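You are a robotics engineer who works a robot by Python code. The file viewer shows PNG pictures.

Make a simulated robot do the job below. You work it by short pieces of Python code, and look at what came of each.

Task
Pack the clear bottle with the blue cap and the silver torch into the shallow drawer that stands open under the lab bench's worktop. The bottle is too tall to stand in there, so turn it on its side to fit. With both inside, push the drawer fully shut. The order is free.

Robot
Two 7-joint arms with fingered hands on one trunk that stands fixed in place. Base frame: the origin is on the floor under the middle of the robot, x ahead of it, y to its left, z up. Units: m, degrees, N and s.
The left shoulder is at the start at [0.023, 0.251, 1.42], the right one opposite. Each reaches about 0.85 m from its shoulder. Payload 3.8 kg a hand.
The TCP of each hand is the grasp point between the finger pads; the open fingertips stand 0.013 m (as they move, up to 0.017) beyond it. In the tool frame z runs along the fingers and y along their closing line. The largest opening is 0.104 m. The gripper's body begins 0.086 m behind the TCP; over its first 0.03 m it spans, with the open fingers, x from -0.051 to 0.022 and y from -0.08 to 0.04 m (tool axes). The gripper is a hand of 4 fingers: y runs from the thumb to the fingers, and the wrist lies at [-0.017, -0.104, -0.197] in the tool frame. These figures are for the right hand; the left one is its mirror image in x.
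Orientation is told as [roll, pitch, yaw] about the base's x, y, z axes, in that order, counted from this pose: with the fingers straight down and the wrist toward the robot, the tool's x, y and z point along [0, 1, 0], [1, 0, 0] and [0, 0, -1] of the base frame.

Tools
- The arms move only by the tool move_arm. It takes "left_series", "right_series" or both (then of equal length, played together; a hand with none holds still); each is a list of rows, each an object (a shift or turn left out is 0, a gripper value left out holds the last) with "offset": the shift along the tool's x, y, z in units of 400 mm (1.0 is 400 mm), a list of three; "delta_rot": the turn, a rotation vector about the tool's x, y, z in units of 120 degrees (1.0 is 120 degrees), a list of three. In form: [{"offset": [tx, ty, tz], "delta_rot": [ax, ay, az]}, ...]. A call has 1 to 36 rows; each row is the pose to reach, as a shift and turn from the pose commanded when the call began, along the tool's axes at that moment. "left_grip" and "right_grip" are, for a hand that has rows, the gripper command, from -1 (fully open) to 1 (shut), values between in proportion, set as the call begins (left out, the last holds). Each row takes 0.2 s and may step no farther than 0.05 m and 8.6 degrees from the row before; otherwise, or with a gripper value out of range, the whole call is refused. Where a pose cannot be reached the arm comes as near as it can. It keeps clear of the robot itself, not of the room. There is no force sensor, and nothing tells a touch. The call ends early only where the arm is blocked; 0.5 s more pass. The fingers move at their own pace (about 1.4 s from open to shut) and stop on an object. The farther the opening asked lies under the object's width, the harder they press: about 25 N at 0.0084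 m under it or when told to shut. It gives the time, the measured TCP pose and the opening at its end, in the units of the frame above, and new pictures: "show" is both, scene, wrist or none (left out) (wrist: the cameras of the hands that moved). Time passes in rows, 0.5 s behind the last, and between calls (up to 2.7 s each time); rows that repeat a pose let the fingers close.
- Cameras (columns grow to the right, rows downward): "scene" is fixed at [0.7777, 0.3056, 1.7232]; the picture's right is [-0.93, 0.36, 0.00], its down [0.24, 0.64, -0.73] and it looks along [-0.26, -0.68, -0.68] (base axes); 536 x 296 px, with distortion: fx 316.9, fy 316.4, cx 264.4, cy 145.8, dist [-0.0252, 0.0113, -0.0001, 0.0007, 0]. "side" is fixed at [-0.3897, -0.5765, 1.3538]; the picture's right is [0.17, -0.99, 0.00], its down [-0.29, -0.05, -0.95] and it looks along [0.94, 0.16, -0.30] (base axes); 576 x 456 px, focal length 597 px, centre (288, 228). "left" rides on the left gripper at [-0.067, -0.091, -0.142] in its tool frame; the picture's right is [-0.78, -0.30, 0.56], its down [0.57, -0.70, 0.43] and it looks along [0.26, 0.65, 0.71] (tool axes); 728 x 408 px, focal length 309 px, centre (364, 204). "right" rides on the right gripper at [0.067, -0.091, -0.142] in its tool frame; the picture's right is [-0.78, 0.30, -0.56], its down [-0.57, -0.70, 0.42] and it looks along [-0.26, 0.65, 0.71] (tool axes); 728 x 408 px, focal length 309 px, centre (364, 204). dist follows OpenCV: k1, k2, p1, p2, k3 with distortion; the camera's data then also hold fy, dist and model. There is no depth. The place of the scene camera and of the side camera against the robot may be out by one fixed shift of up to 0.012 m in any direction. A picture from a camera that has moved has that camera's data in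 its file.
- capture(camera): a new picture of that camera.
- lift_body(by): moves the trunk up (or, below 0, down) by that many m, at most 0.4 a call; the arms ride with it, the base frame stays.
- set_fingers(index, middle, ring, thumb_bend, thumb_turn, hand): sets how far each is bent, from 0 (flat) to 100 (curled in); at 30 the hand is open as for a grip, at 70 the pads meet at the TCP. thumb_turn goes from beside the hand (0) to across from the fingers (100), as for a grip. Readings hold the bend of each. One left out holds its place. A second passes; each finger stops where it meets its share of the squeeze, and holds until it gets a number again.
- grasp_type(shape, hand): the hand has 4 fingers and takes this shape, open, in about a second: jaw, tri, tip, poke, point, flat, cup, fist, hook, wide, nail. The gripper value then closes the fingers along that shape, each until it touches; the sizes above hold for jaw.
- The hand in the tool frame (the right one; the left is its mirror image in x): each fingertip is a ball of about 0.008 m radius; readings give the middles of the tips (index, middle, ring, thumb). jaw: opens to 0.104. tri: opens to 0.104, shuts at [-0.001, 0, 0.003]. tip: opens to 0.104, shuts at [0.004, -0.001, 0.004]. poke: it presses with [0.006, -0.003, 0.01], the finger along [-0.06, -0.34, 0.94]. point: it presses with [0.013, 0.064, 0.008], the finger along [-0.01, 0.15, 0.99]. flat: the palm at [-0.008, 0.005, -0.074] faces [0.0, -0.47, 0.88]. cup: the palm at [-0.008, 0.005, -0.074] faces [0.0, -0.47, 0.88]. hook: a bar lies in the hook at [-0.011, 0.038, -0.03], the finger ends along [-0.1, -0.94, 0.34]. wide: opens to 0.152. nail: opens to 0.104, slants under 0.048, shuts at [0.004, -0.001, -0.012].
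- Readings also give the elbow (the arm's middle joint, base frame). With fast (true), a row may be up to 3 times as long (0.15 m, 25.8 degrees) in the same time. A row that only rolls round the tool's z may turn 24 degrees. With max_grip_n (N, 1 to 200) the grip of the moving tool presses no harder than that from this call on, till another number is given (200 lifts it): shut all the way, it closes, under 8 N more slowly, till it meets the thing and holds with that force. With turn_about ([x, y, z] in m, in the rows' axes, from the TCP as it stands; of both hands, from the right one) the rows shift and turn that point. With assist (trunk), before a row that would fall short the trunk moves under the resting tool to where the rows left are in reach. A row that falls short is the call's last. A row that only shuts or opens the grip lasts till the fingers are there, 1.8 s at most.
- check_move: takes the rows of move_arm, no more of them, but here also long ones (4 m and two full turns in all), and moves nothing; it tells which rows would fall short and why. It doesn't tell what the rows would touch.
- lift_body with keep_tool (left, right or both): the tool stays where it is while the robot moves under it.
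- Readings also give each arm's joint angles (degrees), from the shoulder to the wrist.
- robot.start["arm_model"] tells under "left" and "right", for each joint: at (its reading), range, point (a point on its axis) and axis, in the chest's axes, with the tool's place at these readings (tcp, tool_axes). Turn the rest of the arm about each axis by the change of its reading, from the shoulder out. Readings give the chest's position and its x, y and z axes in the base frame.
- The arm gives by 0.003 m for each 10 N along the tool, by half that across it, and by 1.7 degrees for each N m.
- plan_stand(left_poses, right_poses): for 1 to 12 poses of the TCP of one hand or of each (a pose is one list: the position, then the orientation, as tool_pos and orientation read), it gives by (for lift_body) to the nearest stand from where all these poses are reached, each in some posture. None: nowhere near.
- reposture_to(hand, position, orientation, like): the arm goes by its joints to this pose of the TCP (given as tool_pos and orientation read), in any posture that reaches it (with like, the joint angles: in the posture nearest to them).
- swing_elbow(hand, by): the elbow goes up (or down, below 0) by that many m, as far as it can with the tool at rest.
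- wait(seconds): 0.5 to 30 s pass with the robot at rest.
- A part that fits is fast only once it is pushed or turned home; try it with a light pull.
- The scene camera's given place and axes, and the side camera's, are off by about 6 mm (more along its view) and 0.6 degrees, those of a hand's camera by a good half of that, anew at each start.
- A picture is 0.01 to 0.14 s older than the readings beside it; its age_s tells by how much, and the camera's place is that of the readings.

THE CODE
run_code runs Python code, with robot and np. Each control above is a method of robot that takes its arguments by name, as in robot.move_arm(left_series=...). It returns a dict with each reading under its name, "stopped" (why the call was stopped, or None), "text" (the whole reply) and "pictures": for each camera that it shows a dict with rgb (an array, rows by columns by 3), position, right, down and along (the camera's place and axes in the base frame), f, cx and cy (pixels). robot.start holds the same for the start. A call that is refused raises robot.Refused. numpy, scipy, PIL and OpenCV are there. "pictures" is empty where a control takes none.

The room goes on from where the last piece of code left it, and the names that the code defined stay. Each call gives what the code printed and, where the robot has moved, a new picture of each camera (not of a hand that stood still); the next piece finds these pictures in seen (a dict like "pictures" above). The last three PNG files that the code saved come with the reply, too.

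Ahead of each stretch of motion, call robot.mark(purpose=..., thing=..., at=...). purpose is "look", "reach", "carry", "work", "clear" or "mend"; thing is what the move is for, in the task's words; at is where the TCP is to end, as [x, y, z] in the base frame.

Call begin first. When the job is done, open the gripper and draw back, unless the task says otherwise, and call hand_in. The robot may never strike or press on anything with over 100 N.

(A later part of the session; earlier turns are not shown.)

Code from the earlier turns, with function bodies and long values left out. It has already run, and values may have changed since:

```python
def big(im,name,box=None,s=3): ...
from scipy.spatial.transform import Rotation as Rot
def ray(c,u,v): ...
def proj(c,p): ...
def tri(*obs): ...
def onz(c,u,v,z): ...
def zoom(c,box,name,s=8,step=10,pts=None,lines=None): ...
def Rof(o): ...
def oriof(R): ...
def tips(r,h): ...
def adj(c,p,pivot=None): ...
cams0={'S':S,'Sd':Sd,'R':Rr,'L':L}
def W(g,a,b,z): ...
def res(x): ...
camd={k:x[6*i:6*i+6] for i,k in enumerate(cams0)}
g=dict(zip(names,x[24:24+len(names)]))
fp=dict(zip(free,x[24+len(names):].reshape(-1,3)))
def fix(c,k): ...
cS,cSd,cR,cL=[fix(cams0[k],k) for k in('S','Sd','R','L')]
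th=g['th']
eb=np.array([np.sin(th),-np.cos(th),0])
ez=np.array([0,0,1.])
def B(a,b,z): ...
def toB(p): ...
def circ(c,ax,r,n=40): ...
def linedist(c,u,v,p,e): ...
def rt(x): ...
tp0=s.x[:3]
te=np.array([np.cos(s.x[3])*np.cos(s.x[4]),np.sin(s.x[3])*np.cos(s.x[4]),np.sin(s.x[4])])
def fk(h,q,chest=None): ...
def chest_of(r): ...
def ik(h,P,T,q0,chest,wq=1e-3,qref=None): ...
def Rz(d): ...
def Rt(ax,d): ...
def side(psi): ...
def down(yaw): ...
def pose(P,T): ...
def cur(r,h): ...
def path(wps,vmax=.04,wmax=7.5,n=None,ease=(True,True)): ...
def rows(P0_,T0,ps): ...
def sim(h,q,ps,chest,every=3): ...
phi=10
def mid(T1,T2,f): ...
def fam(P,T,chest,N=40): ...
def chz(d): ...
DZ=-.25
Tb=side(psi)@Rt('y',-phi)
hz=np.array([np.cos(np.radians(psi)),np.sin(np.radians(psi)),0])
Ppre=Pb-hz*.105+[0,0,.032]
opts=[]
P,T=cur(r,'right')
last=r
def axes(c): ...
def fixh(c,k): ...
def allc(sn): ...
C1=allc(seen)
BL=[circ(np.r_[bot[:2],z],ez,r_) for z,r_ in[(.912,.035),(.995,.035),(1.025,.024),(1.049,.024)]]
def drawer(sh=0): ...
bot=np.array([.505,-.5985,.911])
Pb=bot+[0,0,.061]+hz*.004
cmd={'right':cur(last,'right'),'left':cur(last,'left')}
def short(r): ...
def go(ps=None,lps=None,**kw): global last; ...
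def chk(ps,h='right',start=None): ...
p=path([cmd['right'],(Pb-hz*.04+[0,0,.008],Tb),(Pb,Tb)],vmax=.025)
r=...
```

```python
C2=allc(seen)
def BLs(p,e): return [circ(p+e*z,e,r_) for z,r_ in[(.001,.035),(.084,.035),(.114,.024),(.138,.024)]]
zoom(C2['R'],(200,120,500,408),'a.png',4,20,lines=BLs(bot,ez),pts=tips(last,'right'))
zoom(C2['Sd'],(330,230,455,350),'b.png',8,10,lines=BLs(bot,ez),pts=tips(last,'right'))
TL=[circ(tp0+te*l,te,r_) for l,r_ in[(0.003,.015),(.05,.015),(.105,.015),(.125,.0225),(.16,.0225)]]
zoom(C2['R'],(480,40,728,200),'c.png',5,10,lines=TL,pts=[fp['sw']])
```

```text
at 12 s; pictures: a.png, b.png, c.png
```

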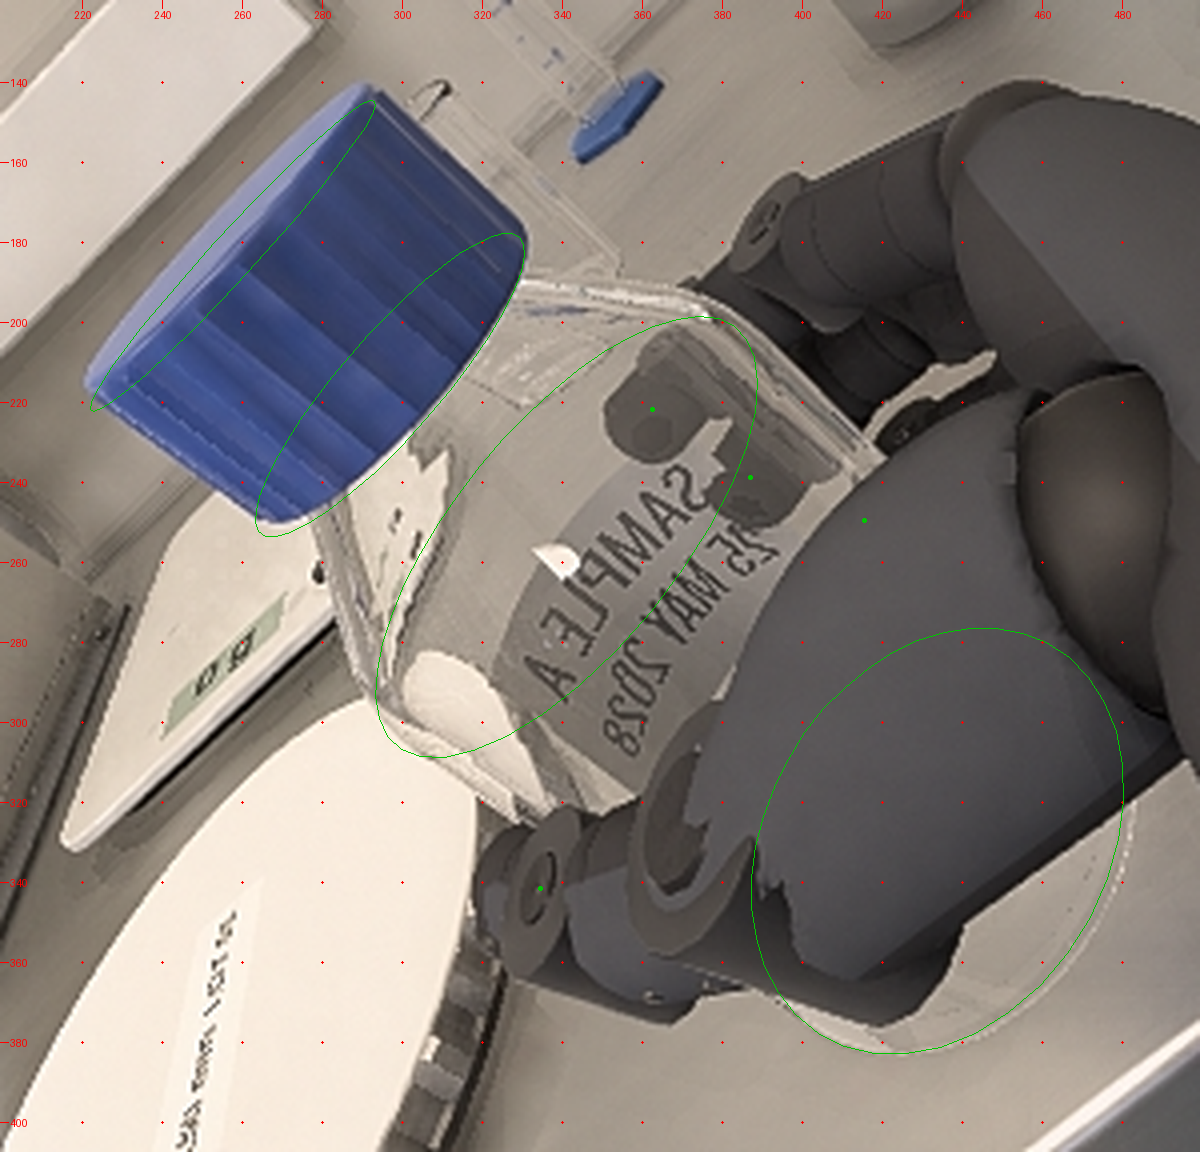

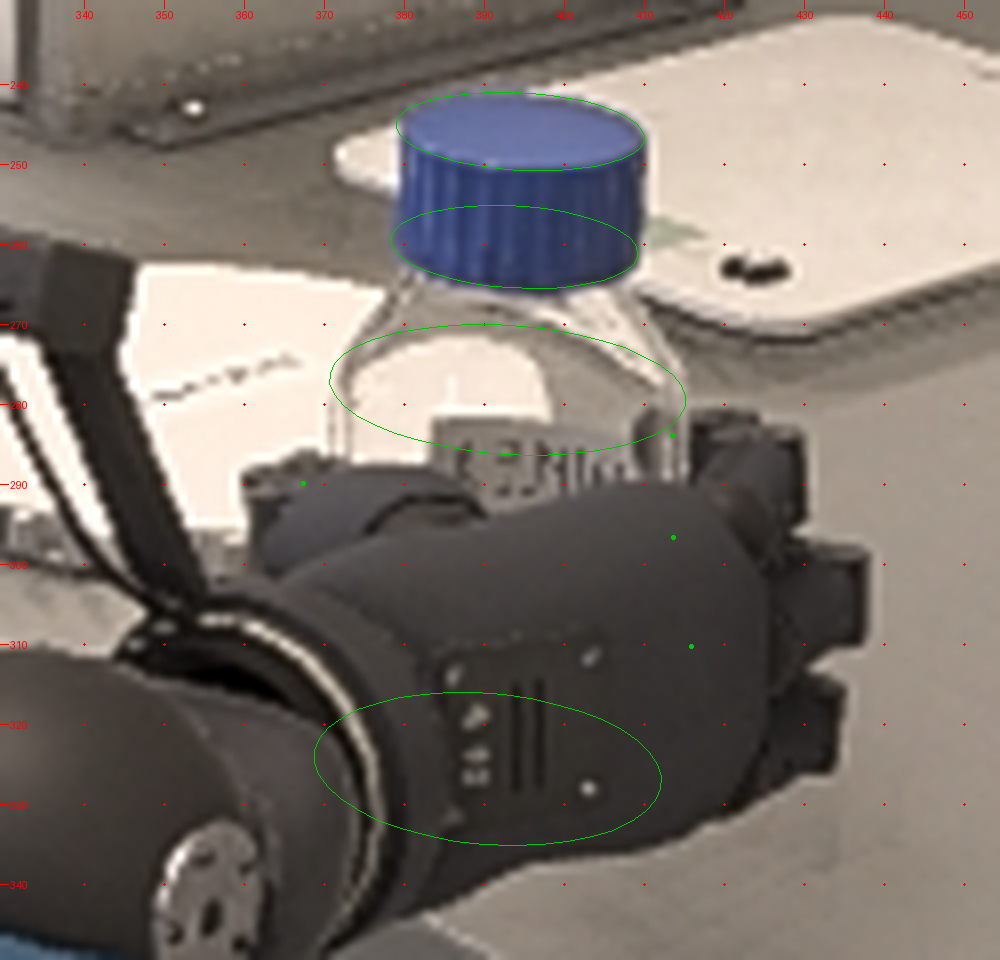

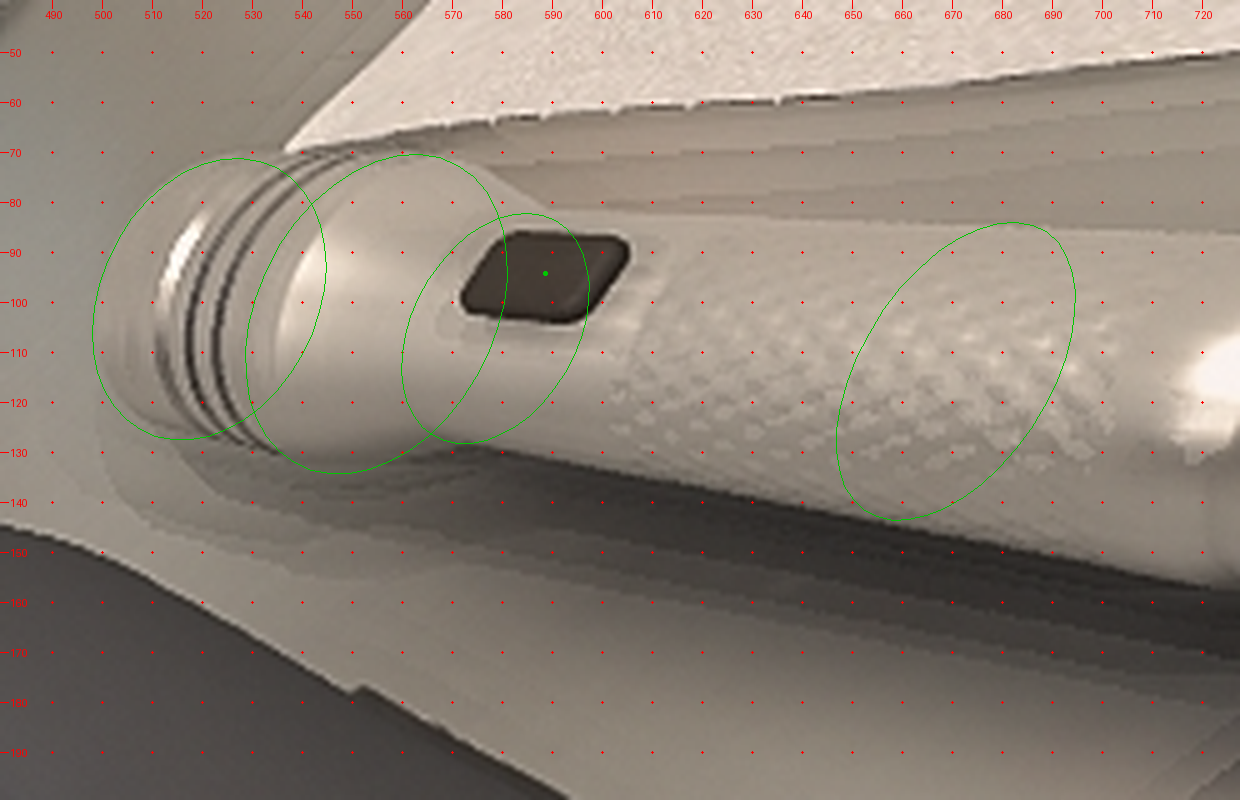

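```python
Pm,Tm=cur(last,'right')
bot_t=Tm.T@(bot+np.array([-.002,0,0])-Pm);be_t=Tm.T@ez;print(bot_t,be_t)
Tp=down(np.degrees(th))@Rt('y',-phi);print(Tp@be_t,Tp@(bot_t+be_t*.06))
Pp=B(.375,.575,.790)
Pb,Tb=cmd['right']
p2=path([(Pb,Tb),(Pb+[-.004,.004,.045],Tb),(B(.02,.69,1.045),mid(Tb,Tp,.2)),(B(.22,.60,1.02),mid(Tb,Tp,.65)),(B(.36,.575,.91),Tp),(Pp+[0,0,.02],Tp)],vmax=.04,wmax=7.8)
Pl,Tl=cmd['left']
pl=path([(Pl,Tl),(np.array([.50,.22,1.05]),down(-30))],vmax=.035)
pl=pl+[pl[-1]]*(len(p2)-len(pl))
print(len(p2));chN=chest_of(last)
q=sim('right',last['right_joint angles'],p2,chN,3)
sim('left',last['left_joint angles'],pl[:12],chN,3)
for P,T in p2:
    pts=np.vstack(BLs(P+T@bot_t,T@be_t));cam=P+T@np.array([.067,-.091,-.142]);print(toB(P),'bottle low',pts[:,2].min().round(3),'bmax',(pts@eb).max().round(3),'cam',toB(cam))
print(robot.check_move(right_series=rows(*cmd['right'],p2),left_series=rows(*cmd['left'],pl))['text'])
```

```text
[-0.06092094 -0.0010481   0.00215201] [ 0.9854064   0.00174533 -0.17020924]
[-0.70385863  0.71033151 -0.00349065] [-0.00040838 -0.00092724  0.00825006]
26
0 [ 0.508 -0.598  0.987] [  2.  23.  38. 112.  19. -39.  89.] el [ 0.06 -0.39  0.88] d 0.394 err 0.0 0.0
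3 [ 0.502 -0.532  1.04 ] [ -3.  29.  36. 125.  23. -46.  86.] el [ 0.04 -0.42  0.9 ] d 0.342 err 0.0 0.0
6 [ 0.503 -0.447  1.045] [ -9.  40.  31. 131.  28. -44.  77.] el [ 0.02 -0.47  0.93] d 0.311 err 0.0 0.0
9 [ 0.526 -0.371  1.039] [ -3.  54.  17. 131.  32. -44.  70.] el [ 0.06 -0.52  0.98] d 0.313 err 0.0 0.0
12 [ 0.562 -0.302  1.027] [ 24.  60. -10. 124.  41. -49.  53.] el [ 0.14 -0.53  1.02] d 0.343 err 0.0 0.0
15 [ 0.595 -0.243  1.01 ] [ 48.  51. -29. 113.  51. -60.  29.] el [ 0.22 -0.49  1.02] d 0.391 err 0.0 0.0
18 [ 0.628 -0.195  0.976] [ 62.  39. -42.  98.  55. -69.   7.] el [ 0.29 -0.44  1.04] d 0.453 err 0.0 0.0
21 [ 0.663 -0.151  0.896] [ 66.  26. -51.  77.  53. -67. -10.] el [ 0.33 -0.37  1.03] d 0.521 err 0.0 0.0
24 [ 0.671 -0.143  0.816] [ 61.  22. -54.  68.  51. -57. -14.] el [ 0.32 -0.35  1.  ] d 0.546 err 0.0 0.0
25 [ 0.671 -0.143  0.81 ] [ 61.  22. -54.  68.  51. -56. -14.] el [ 0.32 -0.35  1.  ] d 0.548 err 0.0 0.0
0 [ 0.532 -0.021  1.051] [  76.    1.  -52.   98.   30. -115.   59.] el [0.37 0.23 1.07] d 0.451 err 0.0 0.0
3 [0.52  0.074 1.051] [  71.   17.  -44.  113.   40. -112.   47.] el [0.35 0.33 1.05] d 0.392 err 0.0 0.0
6 [0.506 0.177 1.05 ] [  63.   34.  -30.  119.   56. -105.   29.] el [0.31 0.42 1.04] d 0.364 err 0.0 0.0
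9 [0.5  0.22 1.05] [  59.   40.  -24.  119.   63. -102.   19.] el [0.28 0.45 1.04] d 0.365 err 0.0 0.0
11 [0.5  0.22 1.05] [  59.   40.  -24.  119.   63. -102.   19.] el [0.28 0.45 1.04] d 0.365 err 0.0 0.0
[-0.0613  0.7817  0.9874] bottle low 0.928 bmax 0.811 cam [-0.1094  0.632   1.078 ]
[-0.0609  0.7775  1.016 ] bottle low 0.956 bmax 0.807 cam [-0.1089  0.6278  1.1066]
[-0.0409  0.7539  1.0334] bottle low 0.972 bmax 0.786 cam [-0.0933  0.6046  1.1223]
[-0.0197  0.7312  1.0399] bottle low 0.976 bmax 0.767 cam [-0.0775  0.5828  1.127 ]
[9.0000e-04 7.0960e-01 1.0436e+00] bottle low 0.978 bmax 0.749 cam [-0.0623  0.5628  1.1296]
[0.0208 0.6892 1.045 ] bottle low 0.978 bmax 0.733 cam [-0.0477  0.5444  1.1303]
[0.0413 0.6714 1.0446] bottle low 0.978 bmax 0.719 cam [-0.0322  0.5291  1.1298]
[0.0637 0.6565 1.0433] bottle low 0.977 bmax 0.708 cam [-0.0147  0.5171  1.129 ]
[0.0873 0.644  1.0413] bottle low 0.976 bmax 0.699 cam [0.0044 0.5079 1.1281]
[0.1117 0.6336 1.0387] bottle low 0.975 bmax 0.692 cam [0.0247 0.5011 1.127 ]
[0.1365 0.6248 1.0354] bottle low 0.974 bmax 0.687 cam [0.0459 0.4961 1.1258]
[0.1613 0.6171 1.0316] bottle low 0.973 bmax 0.681 cam [0.0676 0.4925 1.1245]
[0.1854 0.6101 1.0273] bottle low 0.972 bmax 0.677 cam [0.0893 0.4897 1.1232]
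[0.2086 0.6035 1.0226] bottle low 0.971 bmax 0.672 cam [0.1106 0.4873 1.1218]
[0.2301 0.597  1.0172] bottle low 0.969 bmax 0.666 cam [0.131 0.485 1.12 ]
[0.25   0.5919 1.0099] bottle low 0.965 bmax 0.661 cam [0.1505 0.4841 1.1166]
[0.2692 0.5878 1.0008] bottle low 0.96 bmax 0.657 cam [0.1699 0.4839 1.1116]
[0.2882 0.5842 0.9899] bottle low 0.953 bmax 0.652 cam [0.1898 0.484  1.1048]
[0.3074 0.5811 0.9764] bottle low 0.943 bmax 0.647 cam [0.2106 0.4843 1.0956]
[0.3275 0.5782 0.9589] bottle low 0.929 bmax 0.641 cam [0.233  0.4845 1.0823]
[0.3496 0.5757 0.9316] bottle low 0.904 bmax 0.636 cam [0.2579 0.4845 1.0589]
[0.364  0.5748 0.896 ] bottle low 0.869 bmax 0.634 cam [0.273  0.4842 1.0242]
[0.371  0.5745 0.858 ] bottle low 0.831 bmax 0.634 cam [0.28   0.4839 0.9863]
[0.3738 0.5746 0.8312] bottle low 0.804 bmax 0.634 cam [0.2828 0.484  0.9594]
[0.3748 0.5749 0.8158] bottle low 0.789 bmax 0.634 cam [0.2838 0.4842 0.944 ]
[0.375 0.575 0.81 ] bottle low 0.783 bmax 0.635 cam [0.284  0.4844 0.9382]
every row is in reach
left fingertips at the last pose, as now bent (base frame): [[0.544, 0.181, 1.048], [0.557, 0.201, 1.047], [0.569, 0.221, 1.051], [0.447, 0.251, 1.05]]
right fingertips at the last pose, as now bent (base frame): [[0.692, -0.113, 0.804], [0.707, -0.127, 0.808], [0.724, -0.14, 0.816], [0.646, -0.172, 0.807]]
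at 12 s; pictures: scene, side
```

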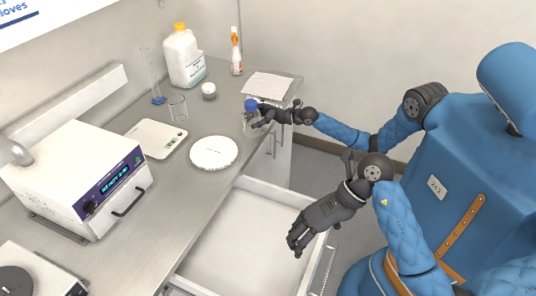

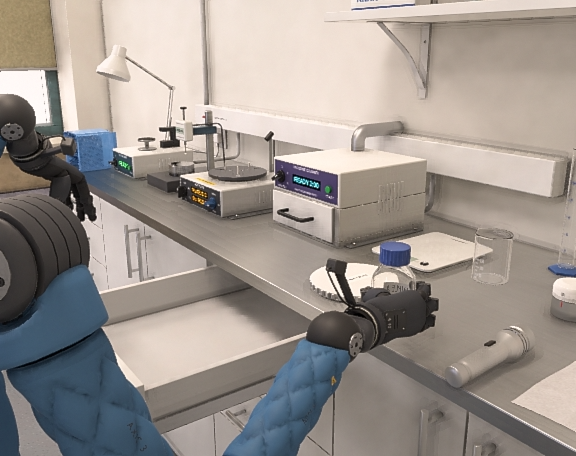

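```python
robot.mark(purpose='carry',thing='clear bottle with the blue cap',at=[float(v) for v in Pp])
r=go(p2,pl)
```

```text
right err [-0.168  -0.4208  0.2213] 136.54
left err [ 0.0227 -0.1852  0.0017] 21.4
t 13.6 stopped stopped in row 5 (left hand): the arm was blocked; the commanded pose is now the measured one
  left_tool_pos [0.5227, 0.0348, 1.0517]
  left_joint angles [81.8, 18.4, -58.1, 109.7, 46.8, -105.9, 62.2]
  right_tool_pos [0.5033, -0.5641, 1.0313]
  right_orientation [78.1, -4.4, -77.4]
  right_grip_width 0.0571
  right_bend [50.0, 48.0, 46.0, 47.0, 100.0]
  right_fingertips [[0.0095, 0.0337, 0.0035], [-0.0116, 0.0358, 0.0037], [-0.033, 0.0392, -0.0006], [-0.0013, -0.0401, 0.0036]]
  right_joint angles [-0.1, 26.1, 38.0, 121.6, 21.0, -45.4, 87.8]
  right_elbow [0.0547, -0.4078, 0.8868]
  chest position [0.0462, -0.0033, 1.169]
at 14 s; pictures: scene, right, left, side
```

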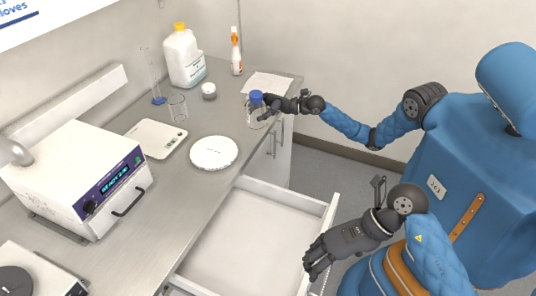

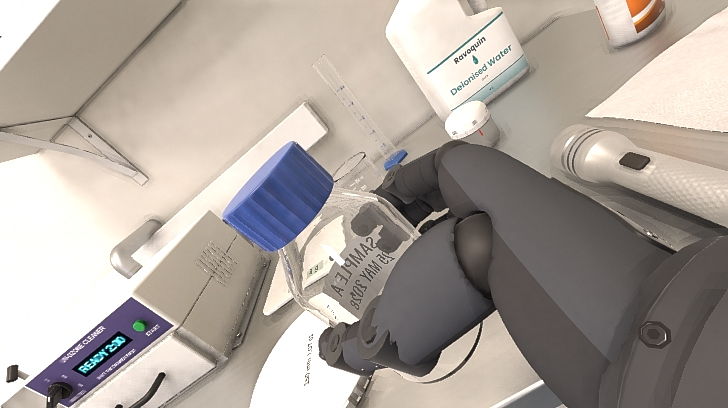

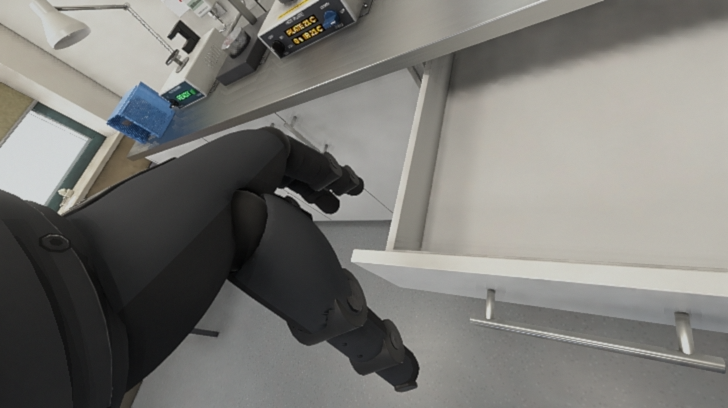

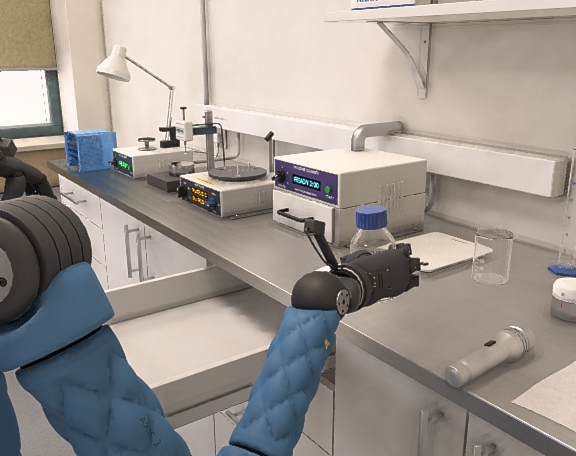

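```python
print(last['text'])
zoom(seen['scene'],(280,140,536,296),'a.png',6,0)
C3=allc(seen)
zoom(C3['L'],(330,0,728,408),'b.png',2.5,0,lines=drawer())
print(fk('left',last['left_joint angles'],chest_of(last)))
```

```text
t: 13.6
left_tool_pos: [0.5227, 0.0348, 1.0517]
left_orientation: [-0.3, -0.3, -8.6]
left_grip_width: 0.1039
left_shape: jaw
left_bend: [30.0, 30.0, 30.0, 30.0, 98.0]
left_fingertips: [[-0.0123, 0.0595, 0.0026], [0.0101, 0.0604, 0.0041], [0.0348, 0.0597, 0.0003], [-0.0005, -0.0602, 0.0015]]
left_joint angles: [81.8, 18.4, -58.1, 109.7, 46.8, -105.9, 62.2]
left_elbow: [0.3676, 0.3302, 1.1027]
right_tool_pos: [0.5033, -0.5641, 1.0313]
right_orientation: [78.1, -4.4, -77.4]
right_grip_width: 0.0571
right_shape: jaw
right_bend: [50.0, 48.0, 46.0, 47.0, 100.0]
right_fingertips: [[0.0095, 0.0337, 0.0035], [-0.0116, 0.0358, 0.0037], [-0.033, 0.0392, -0.0006], [-0.0013, -0.0401, 0.0036]]
right_joint angles: [-0.1, 26.1, 38.0, 121.6, 21.0, -45.4, 87.8]
right_elbow: [0.0547, -0.4078, 0.8868]
left joints allow a turn about the tool's z of: [160.0, -140.0]
right joints allow a turn about the tool's z of: [120.0, -340.0]
trunk travel left (down, up): [-0.319, 0.437]
chest position: [0.0462, -0.0033, 1.169]
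chest axes: [[0.9931, 0.0005, -0.117], [-0.0002, 1.0, 0.0028], [0.117, -0.0027, 0.9931]]
stopped in row 5 (left hand): the arm was blocked; the commanded pose is now the measured one
(array([0.52013756, 0.03681163, 1.05332759]), array([[ 0.14823968,  0.98887422,  0.00646529],
       [ 0.98891967, -0.14822319, -0.00925776],
       [-0.00813741,  0.00775673, -0.99989041]]), array([[0.06280653, 0.180407  , 1.16805701],
       [0.06278098, 0.24940727, 1.16815091],
       [0.15152664, 0.2800325 , 1.14482213],
       [0.37016569, 0.32754969, 1.10333687],
       [0.40557681, 0.24593164, 1.14835113],
       [0.41808579, 0.0707342 , 1.2489276 ],
       [0.45105072, 0.06541415, 1.20526878]]))
at 14 s; pictures: a.png, b.png
```

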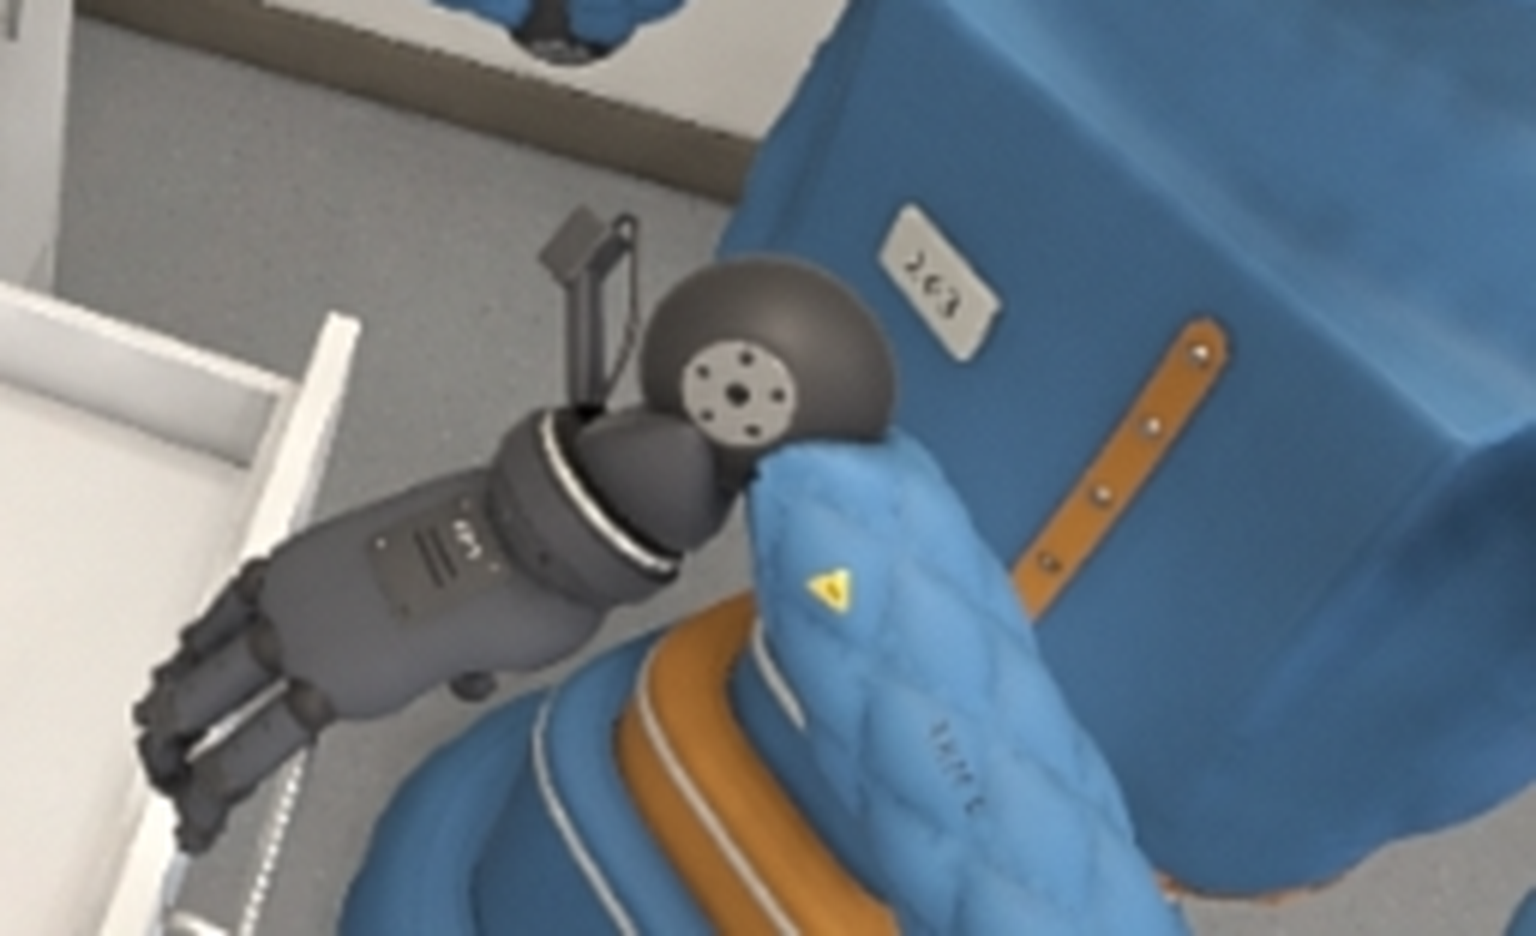

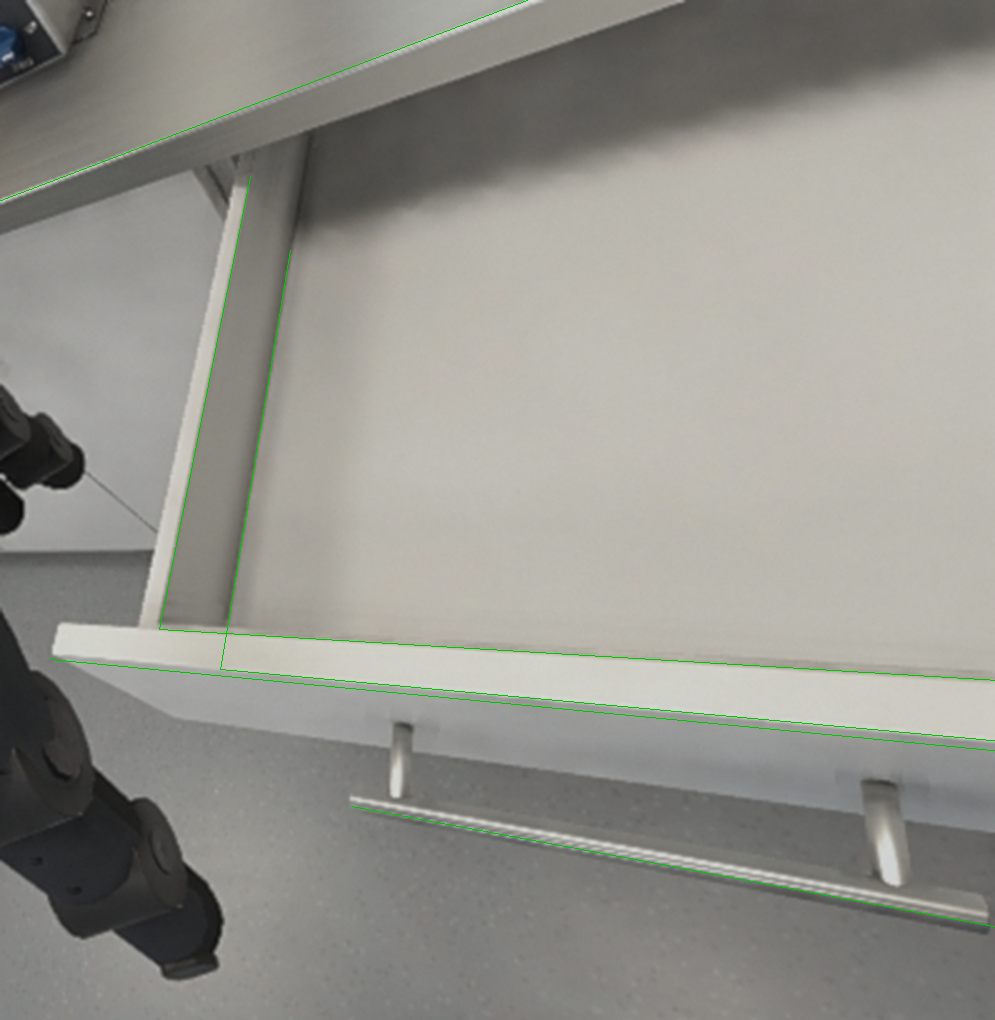

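```python
zoom(cL,(120,230,330,408),'a.png',5,10)
zoom(C3['L'],(120,230,330,408),'b.png',5,10)
print(onz(cL,257,303,0.02),onz(C3['L'],219,335,0.02),onz(C1['L'],229,298,.02))
print(proj(cSd,np.array(last['left_elbow'])),proj(cS,np.array(last['left_elbow'])))
zoom(cSd,(0,0,200,330),'c.png',3.5,0,pts=[np.array(last['left_elbow']),np.array([.33,.42,1.1])])
```

```text
[1.5725 1.4479 0.02  ] [1.556  1.4274 0.02  ] [1.5421 1.4183 0.02  ]
[-203.99241518  211.73457654] [512.09296168 366.10098569]
at 14 s; pictures: a.png, b.png, c.png
```

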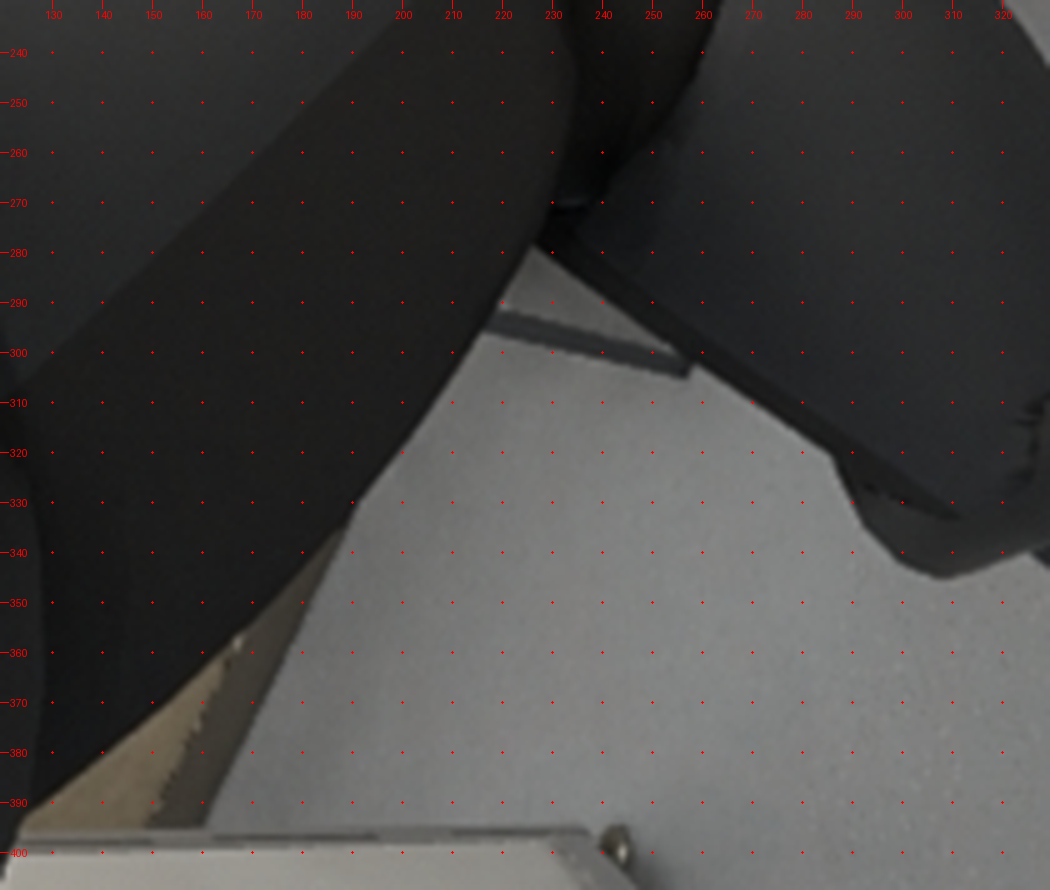

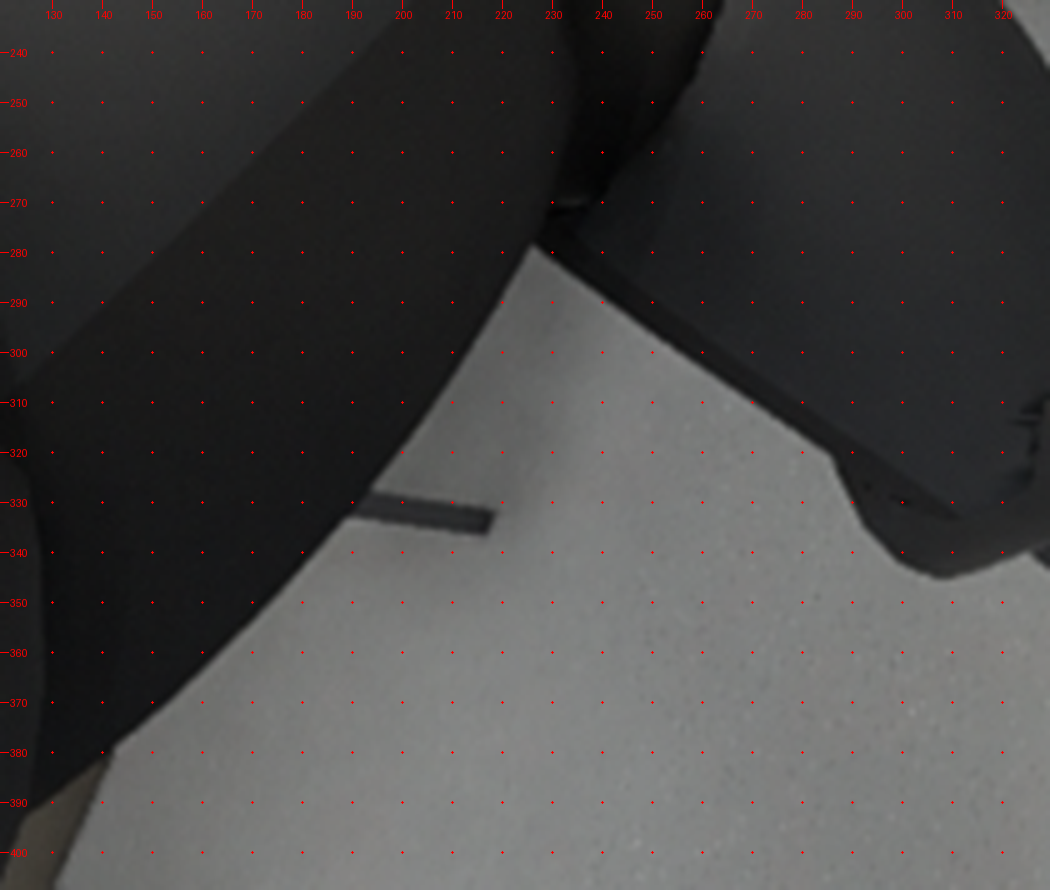

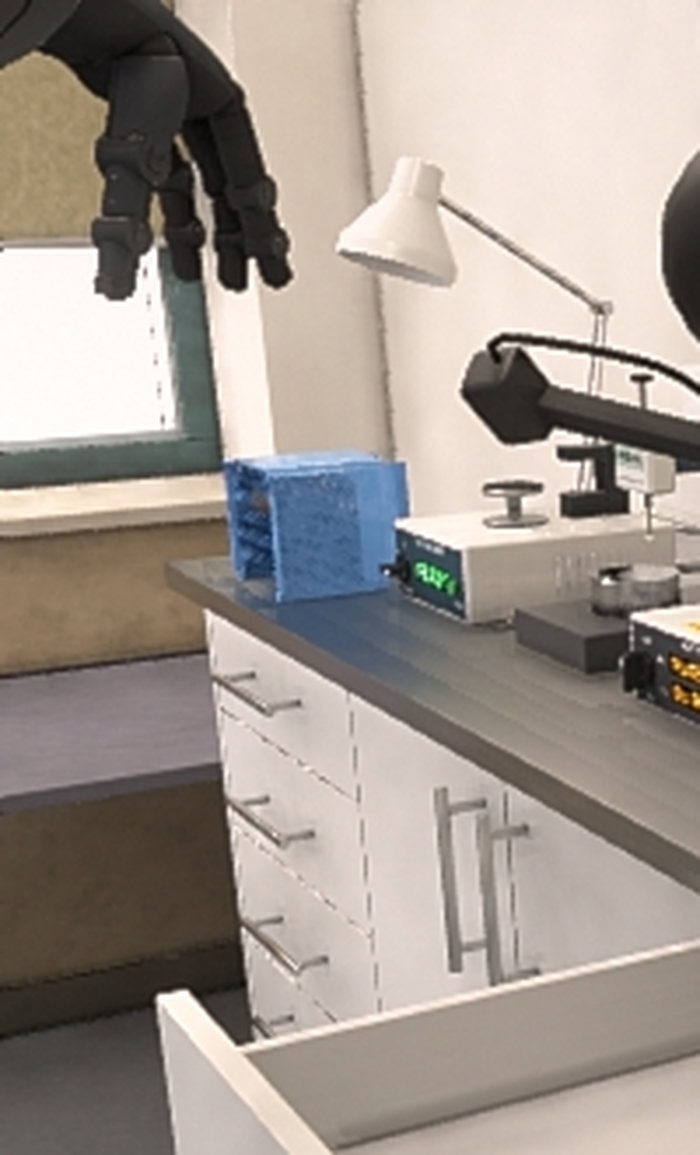

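```python
cmd['right']=cur(last,'right');cmd['left']=cur(last,'left')
p2=path([cmd['right'],(B(.04,.675,1.045),mid(Tb,Tp,.24)),(B(.22,.60,1.02),mid(Tb,Tp,.65)),(B(.36,.575,.91),Tp),(Pp+[0,0,.02],Tp)],vmax=.038,wmax=7.2)
HP=np.array([[0,0,0],[0,.07,0],[-.04,.07,0],[0,-.065,0],[-.015,.03,-.09],[-.015,-.06,-.11],[-.017,-.104,-.197],[.067,-.091,-.142]])
def handpts(P,T,h): return P+(HP*([1,1,1] if h=='right' else[-1,1,1]))@T.T
LP=handpts(*cmd['left'],'left')
def dleft(ps): return min(np.linalg.norm(handpts(P,T,'right')[:,None]-LP[None],axis=2).min() for P,T in ps)
print(len(p2),'clear of left',dleft(p2));chk(p2)
robot.mark(purpose='carry',thing='clear bottle with the blue cap',at=[float(v) for v in Pp])
if dleft(p2)>.13: r=go(p2)
```

```text
25 clear of left 0.18615835667315334
every row is in reach
right fingertips at the last pose, as now bent (base frame): [[0.691, -0.113, 0.804], [0.707, -0.127, 0.808], [0.724, -0.14, 0.816], [0.646, -0.173, 0.807]]
right err [0.0027 0.0002 0.0006] 0.53
t 19.1 stopped None
  left_tool_pos [0.5224, 0.0349, 1.0516]
  left_joint angles [81.9, 18.3, -58.0, 109.9, 46.8, -106.2, 62.3]
  right_tool_pos [0.674, -0.1431, 0.8106]
  right_orientation [-9.6, -0.1, 44.5]
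  right_grip_width 0.0559
  right_bend [50.0, 49.0, 47.0, 49.0, 99.0]
  right_fingertips [[0.0095, 0.0337, 0.0035], [-0.0116, 0.0358, 0.0037], [-0.0332, 0.0383, 0.0013], [0.001, -0.0391, 0.003]]
  right_joint angles [62.7, 23.2, -57.3, 68.5, 52.3, -55.2, -12.0]
  right_elbow [0.3249, -0.3554, 1.0068]
  chest position [0.0479, -0.0012, 1.1676]
at 19 s; pictures: scene, right, side
```

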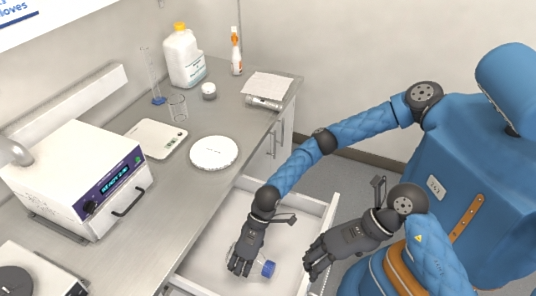

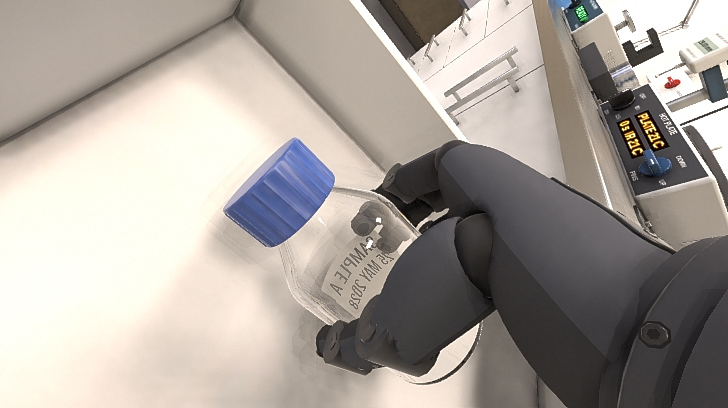

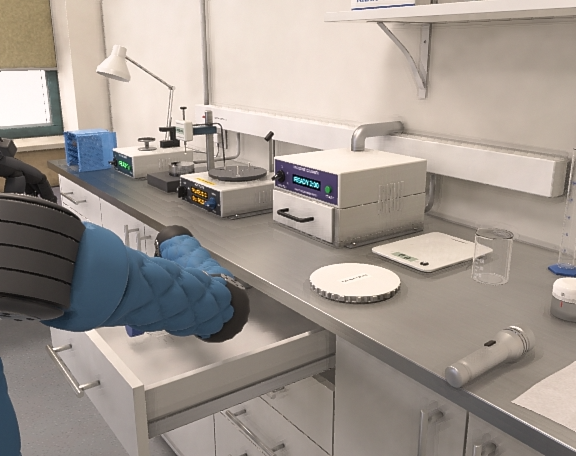

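```python
def cap(n):
    r=robot.capture(camera=n);return r['pictures'][n]
C4=allc({**seen,'left':cap('left')})
P,T=cur(last,'right');bl=BLs(P+T@bot_t,T@be_t)
print(np.vstack(bl)[:,2].min(),T@be_t)
dl=[[B(g['awL'],b_,g['zfl']) for b_ in(g['bW'],.7)],[B(a_,g['bW'],g['zfl']) for a_ in(.3,g['awL'])],[B(g['awL'],b_,g['zW']) for b_ in(g['bW'],.7)],[B(g['awL'],g['bW'],z_) for z_ in(g['zfl'],g['zW'])]]
zoom(C4['R'],(0,0,520,408),'a.png',2.6,20,lines=bl+dl)
zoom(C4['L'],(480,40,728,290),'b.png',4.5,20,lines=bl+drawer(),pts=tips(last,'right'))
zoom(C4['S'],(200,210,310,296),'c.png',9,10,lines=bl)
```

```text
0.7836550135303628 [-0.69966342  0.71446406  0.00349369]
at 19 s; pictures: a.png, b.png, c.png
```

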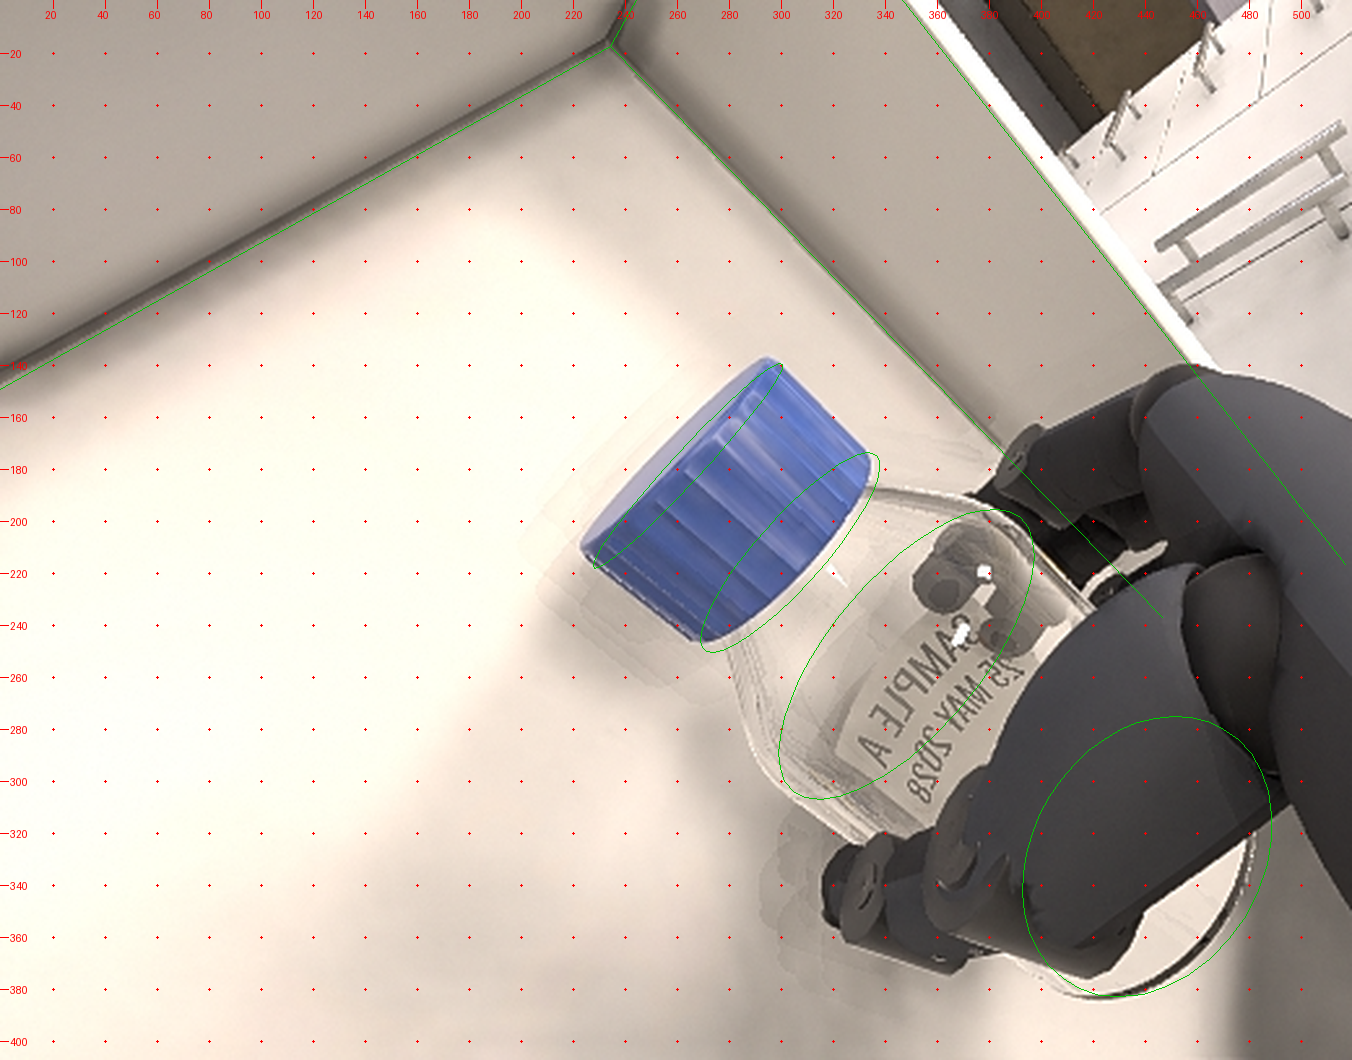

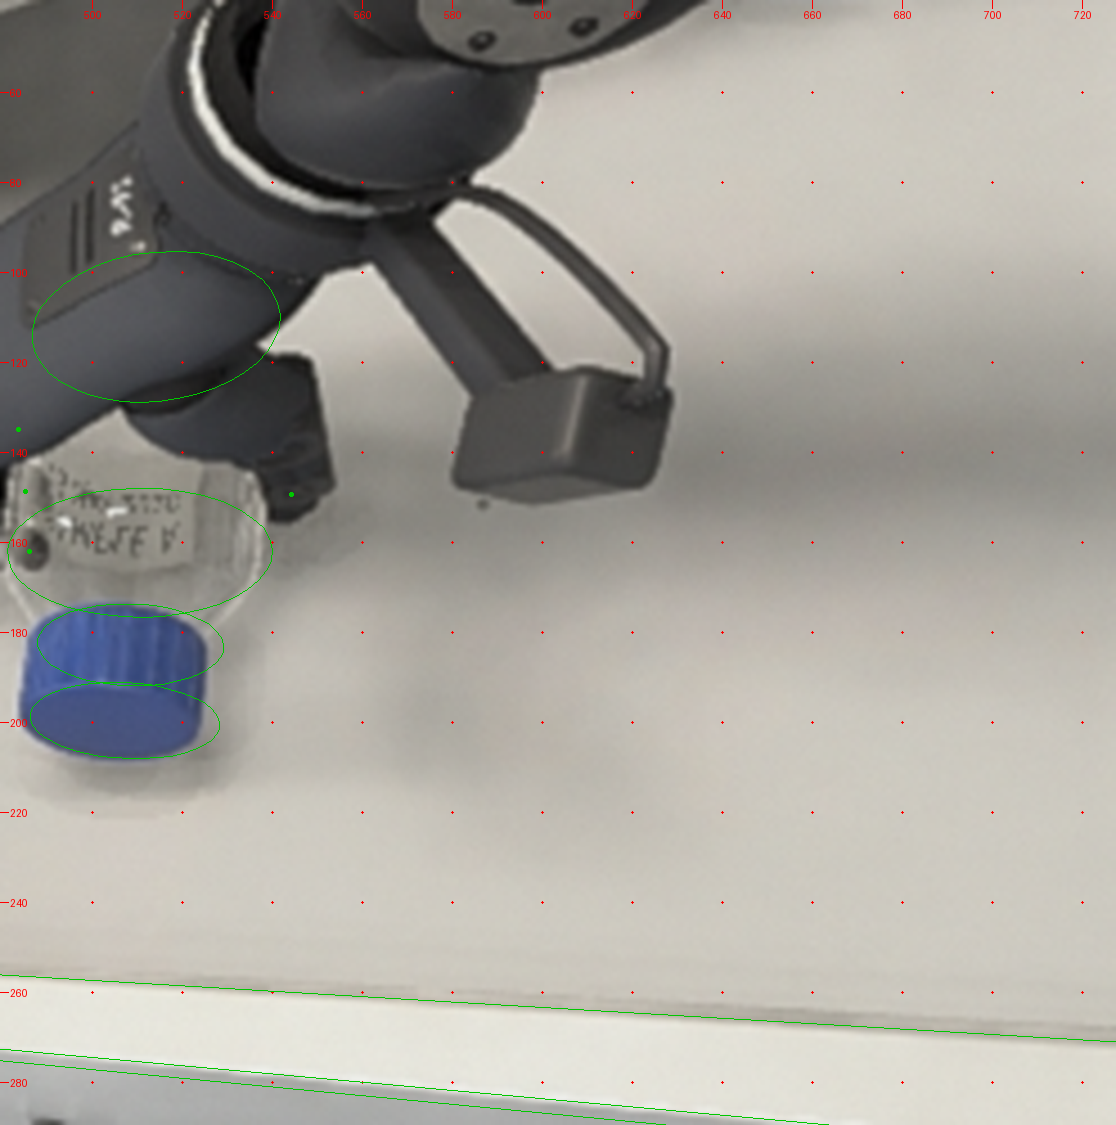

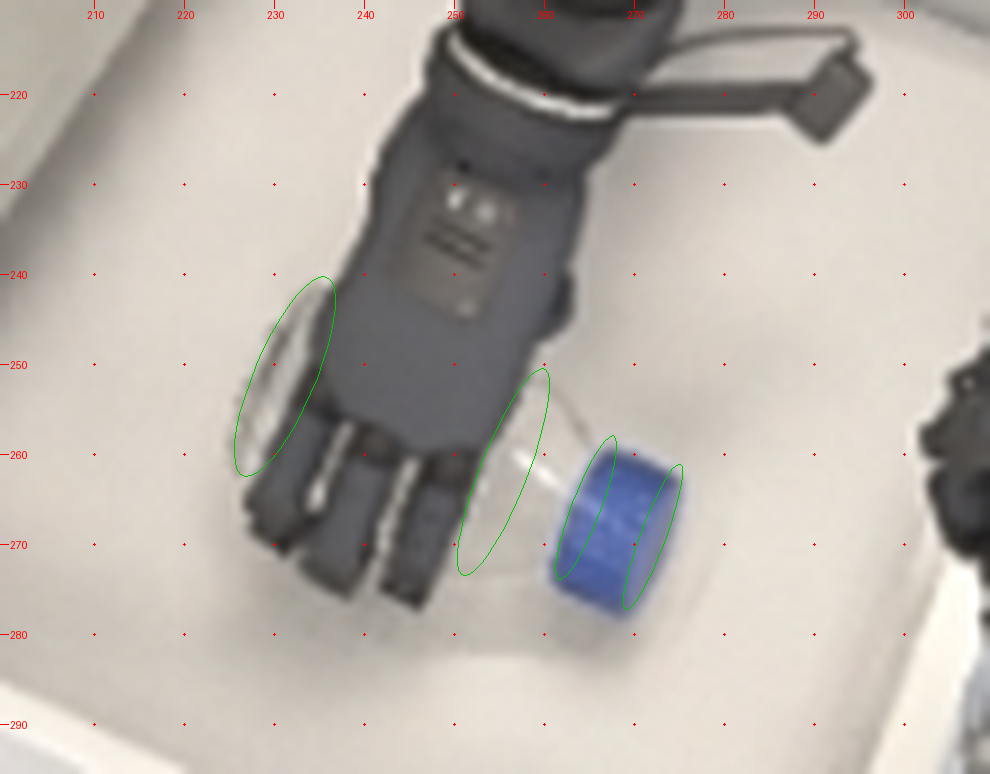

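```python
P,T=cmd['right']
r=go([(P-[0,0,d],T) for d in(.007,.013,.017,.0195)])
if r['stopped'] is None:
    robot.mark(purpose='clear',thing='clear bottle with the blue cap',at=[float(v) for v in B(.36,.575,.92)])
    r=go([cmd['right']],right_grip=-.8)
```

```text
right err [ 0.0027 -0.0001  0.003 ] 0.56
t 20.1 stopped None
  left_tool_pos [0.5222, 0.0348, 1.0516]
  left_joint angles [81.9, 18.3, -58.0, 109.8, 46.8, -106.2, 62.3]
  right_tool_pos [0.674, -0.1434, 0.7935]
  right_orientation [-9.6, -0.2, 44.5]
  right_grip_width 0.0565
  right_bend [49.0, 49.0, 47.0, 48.0, 100.0]
  right_fingertips [[0.0095, 0.0337, 0.0035], [-0.0116, 0.0358, 0.0037], [-0.0324, 0.0377, -0.0003], [-0.0001, -0.0389, 0.0026]]
  right_joint angles [61.5, 22.6, -57.4, 66.8, 51.9, -53.2, -12.9]
  right_elbow [0.3225, -0.3514, 1.0012]
  chest position [0.0478, -0.001, 1.1676]
right err [ 0.0014 -0.0011  0.0007] 0.53
t 21.6 stopped None
  left_tool_pos [0.5223, 0.0348, 1.0515]
  left_joint angles [81.9, 18.2, -58.0, 109.8, 46.8, -106.2, 62.3]
  right_tool_pos [0.6727, -0.1444, 0.7912]
  right_orientation [-9.6, -0.1, 44.5]
  right_grip_width 0.0936
  right_bend [33.0, 34.0, 34.0, 34.0, 98.0]
  right_fingertips [[0.0114, 0.0544, 0.004], [-0.0113, 0.0536, 0.0046], [-0.0341, 0.055, -0.0002], [-0.0003, -0.0566, 0.0034]]
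  right_joint angles [61.4, 22.5, -57.5, 66.5, 52.0, -53.0, -13.1]
  right_elbow [0.323, -0.3543, 1.0021]
  chest position [0.0477, -0.0009, 1.1676]
at 22 s; pictures: scene, right, side
```

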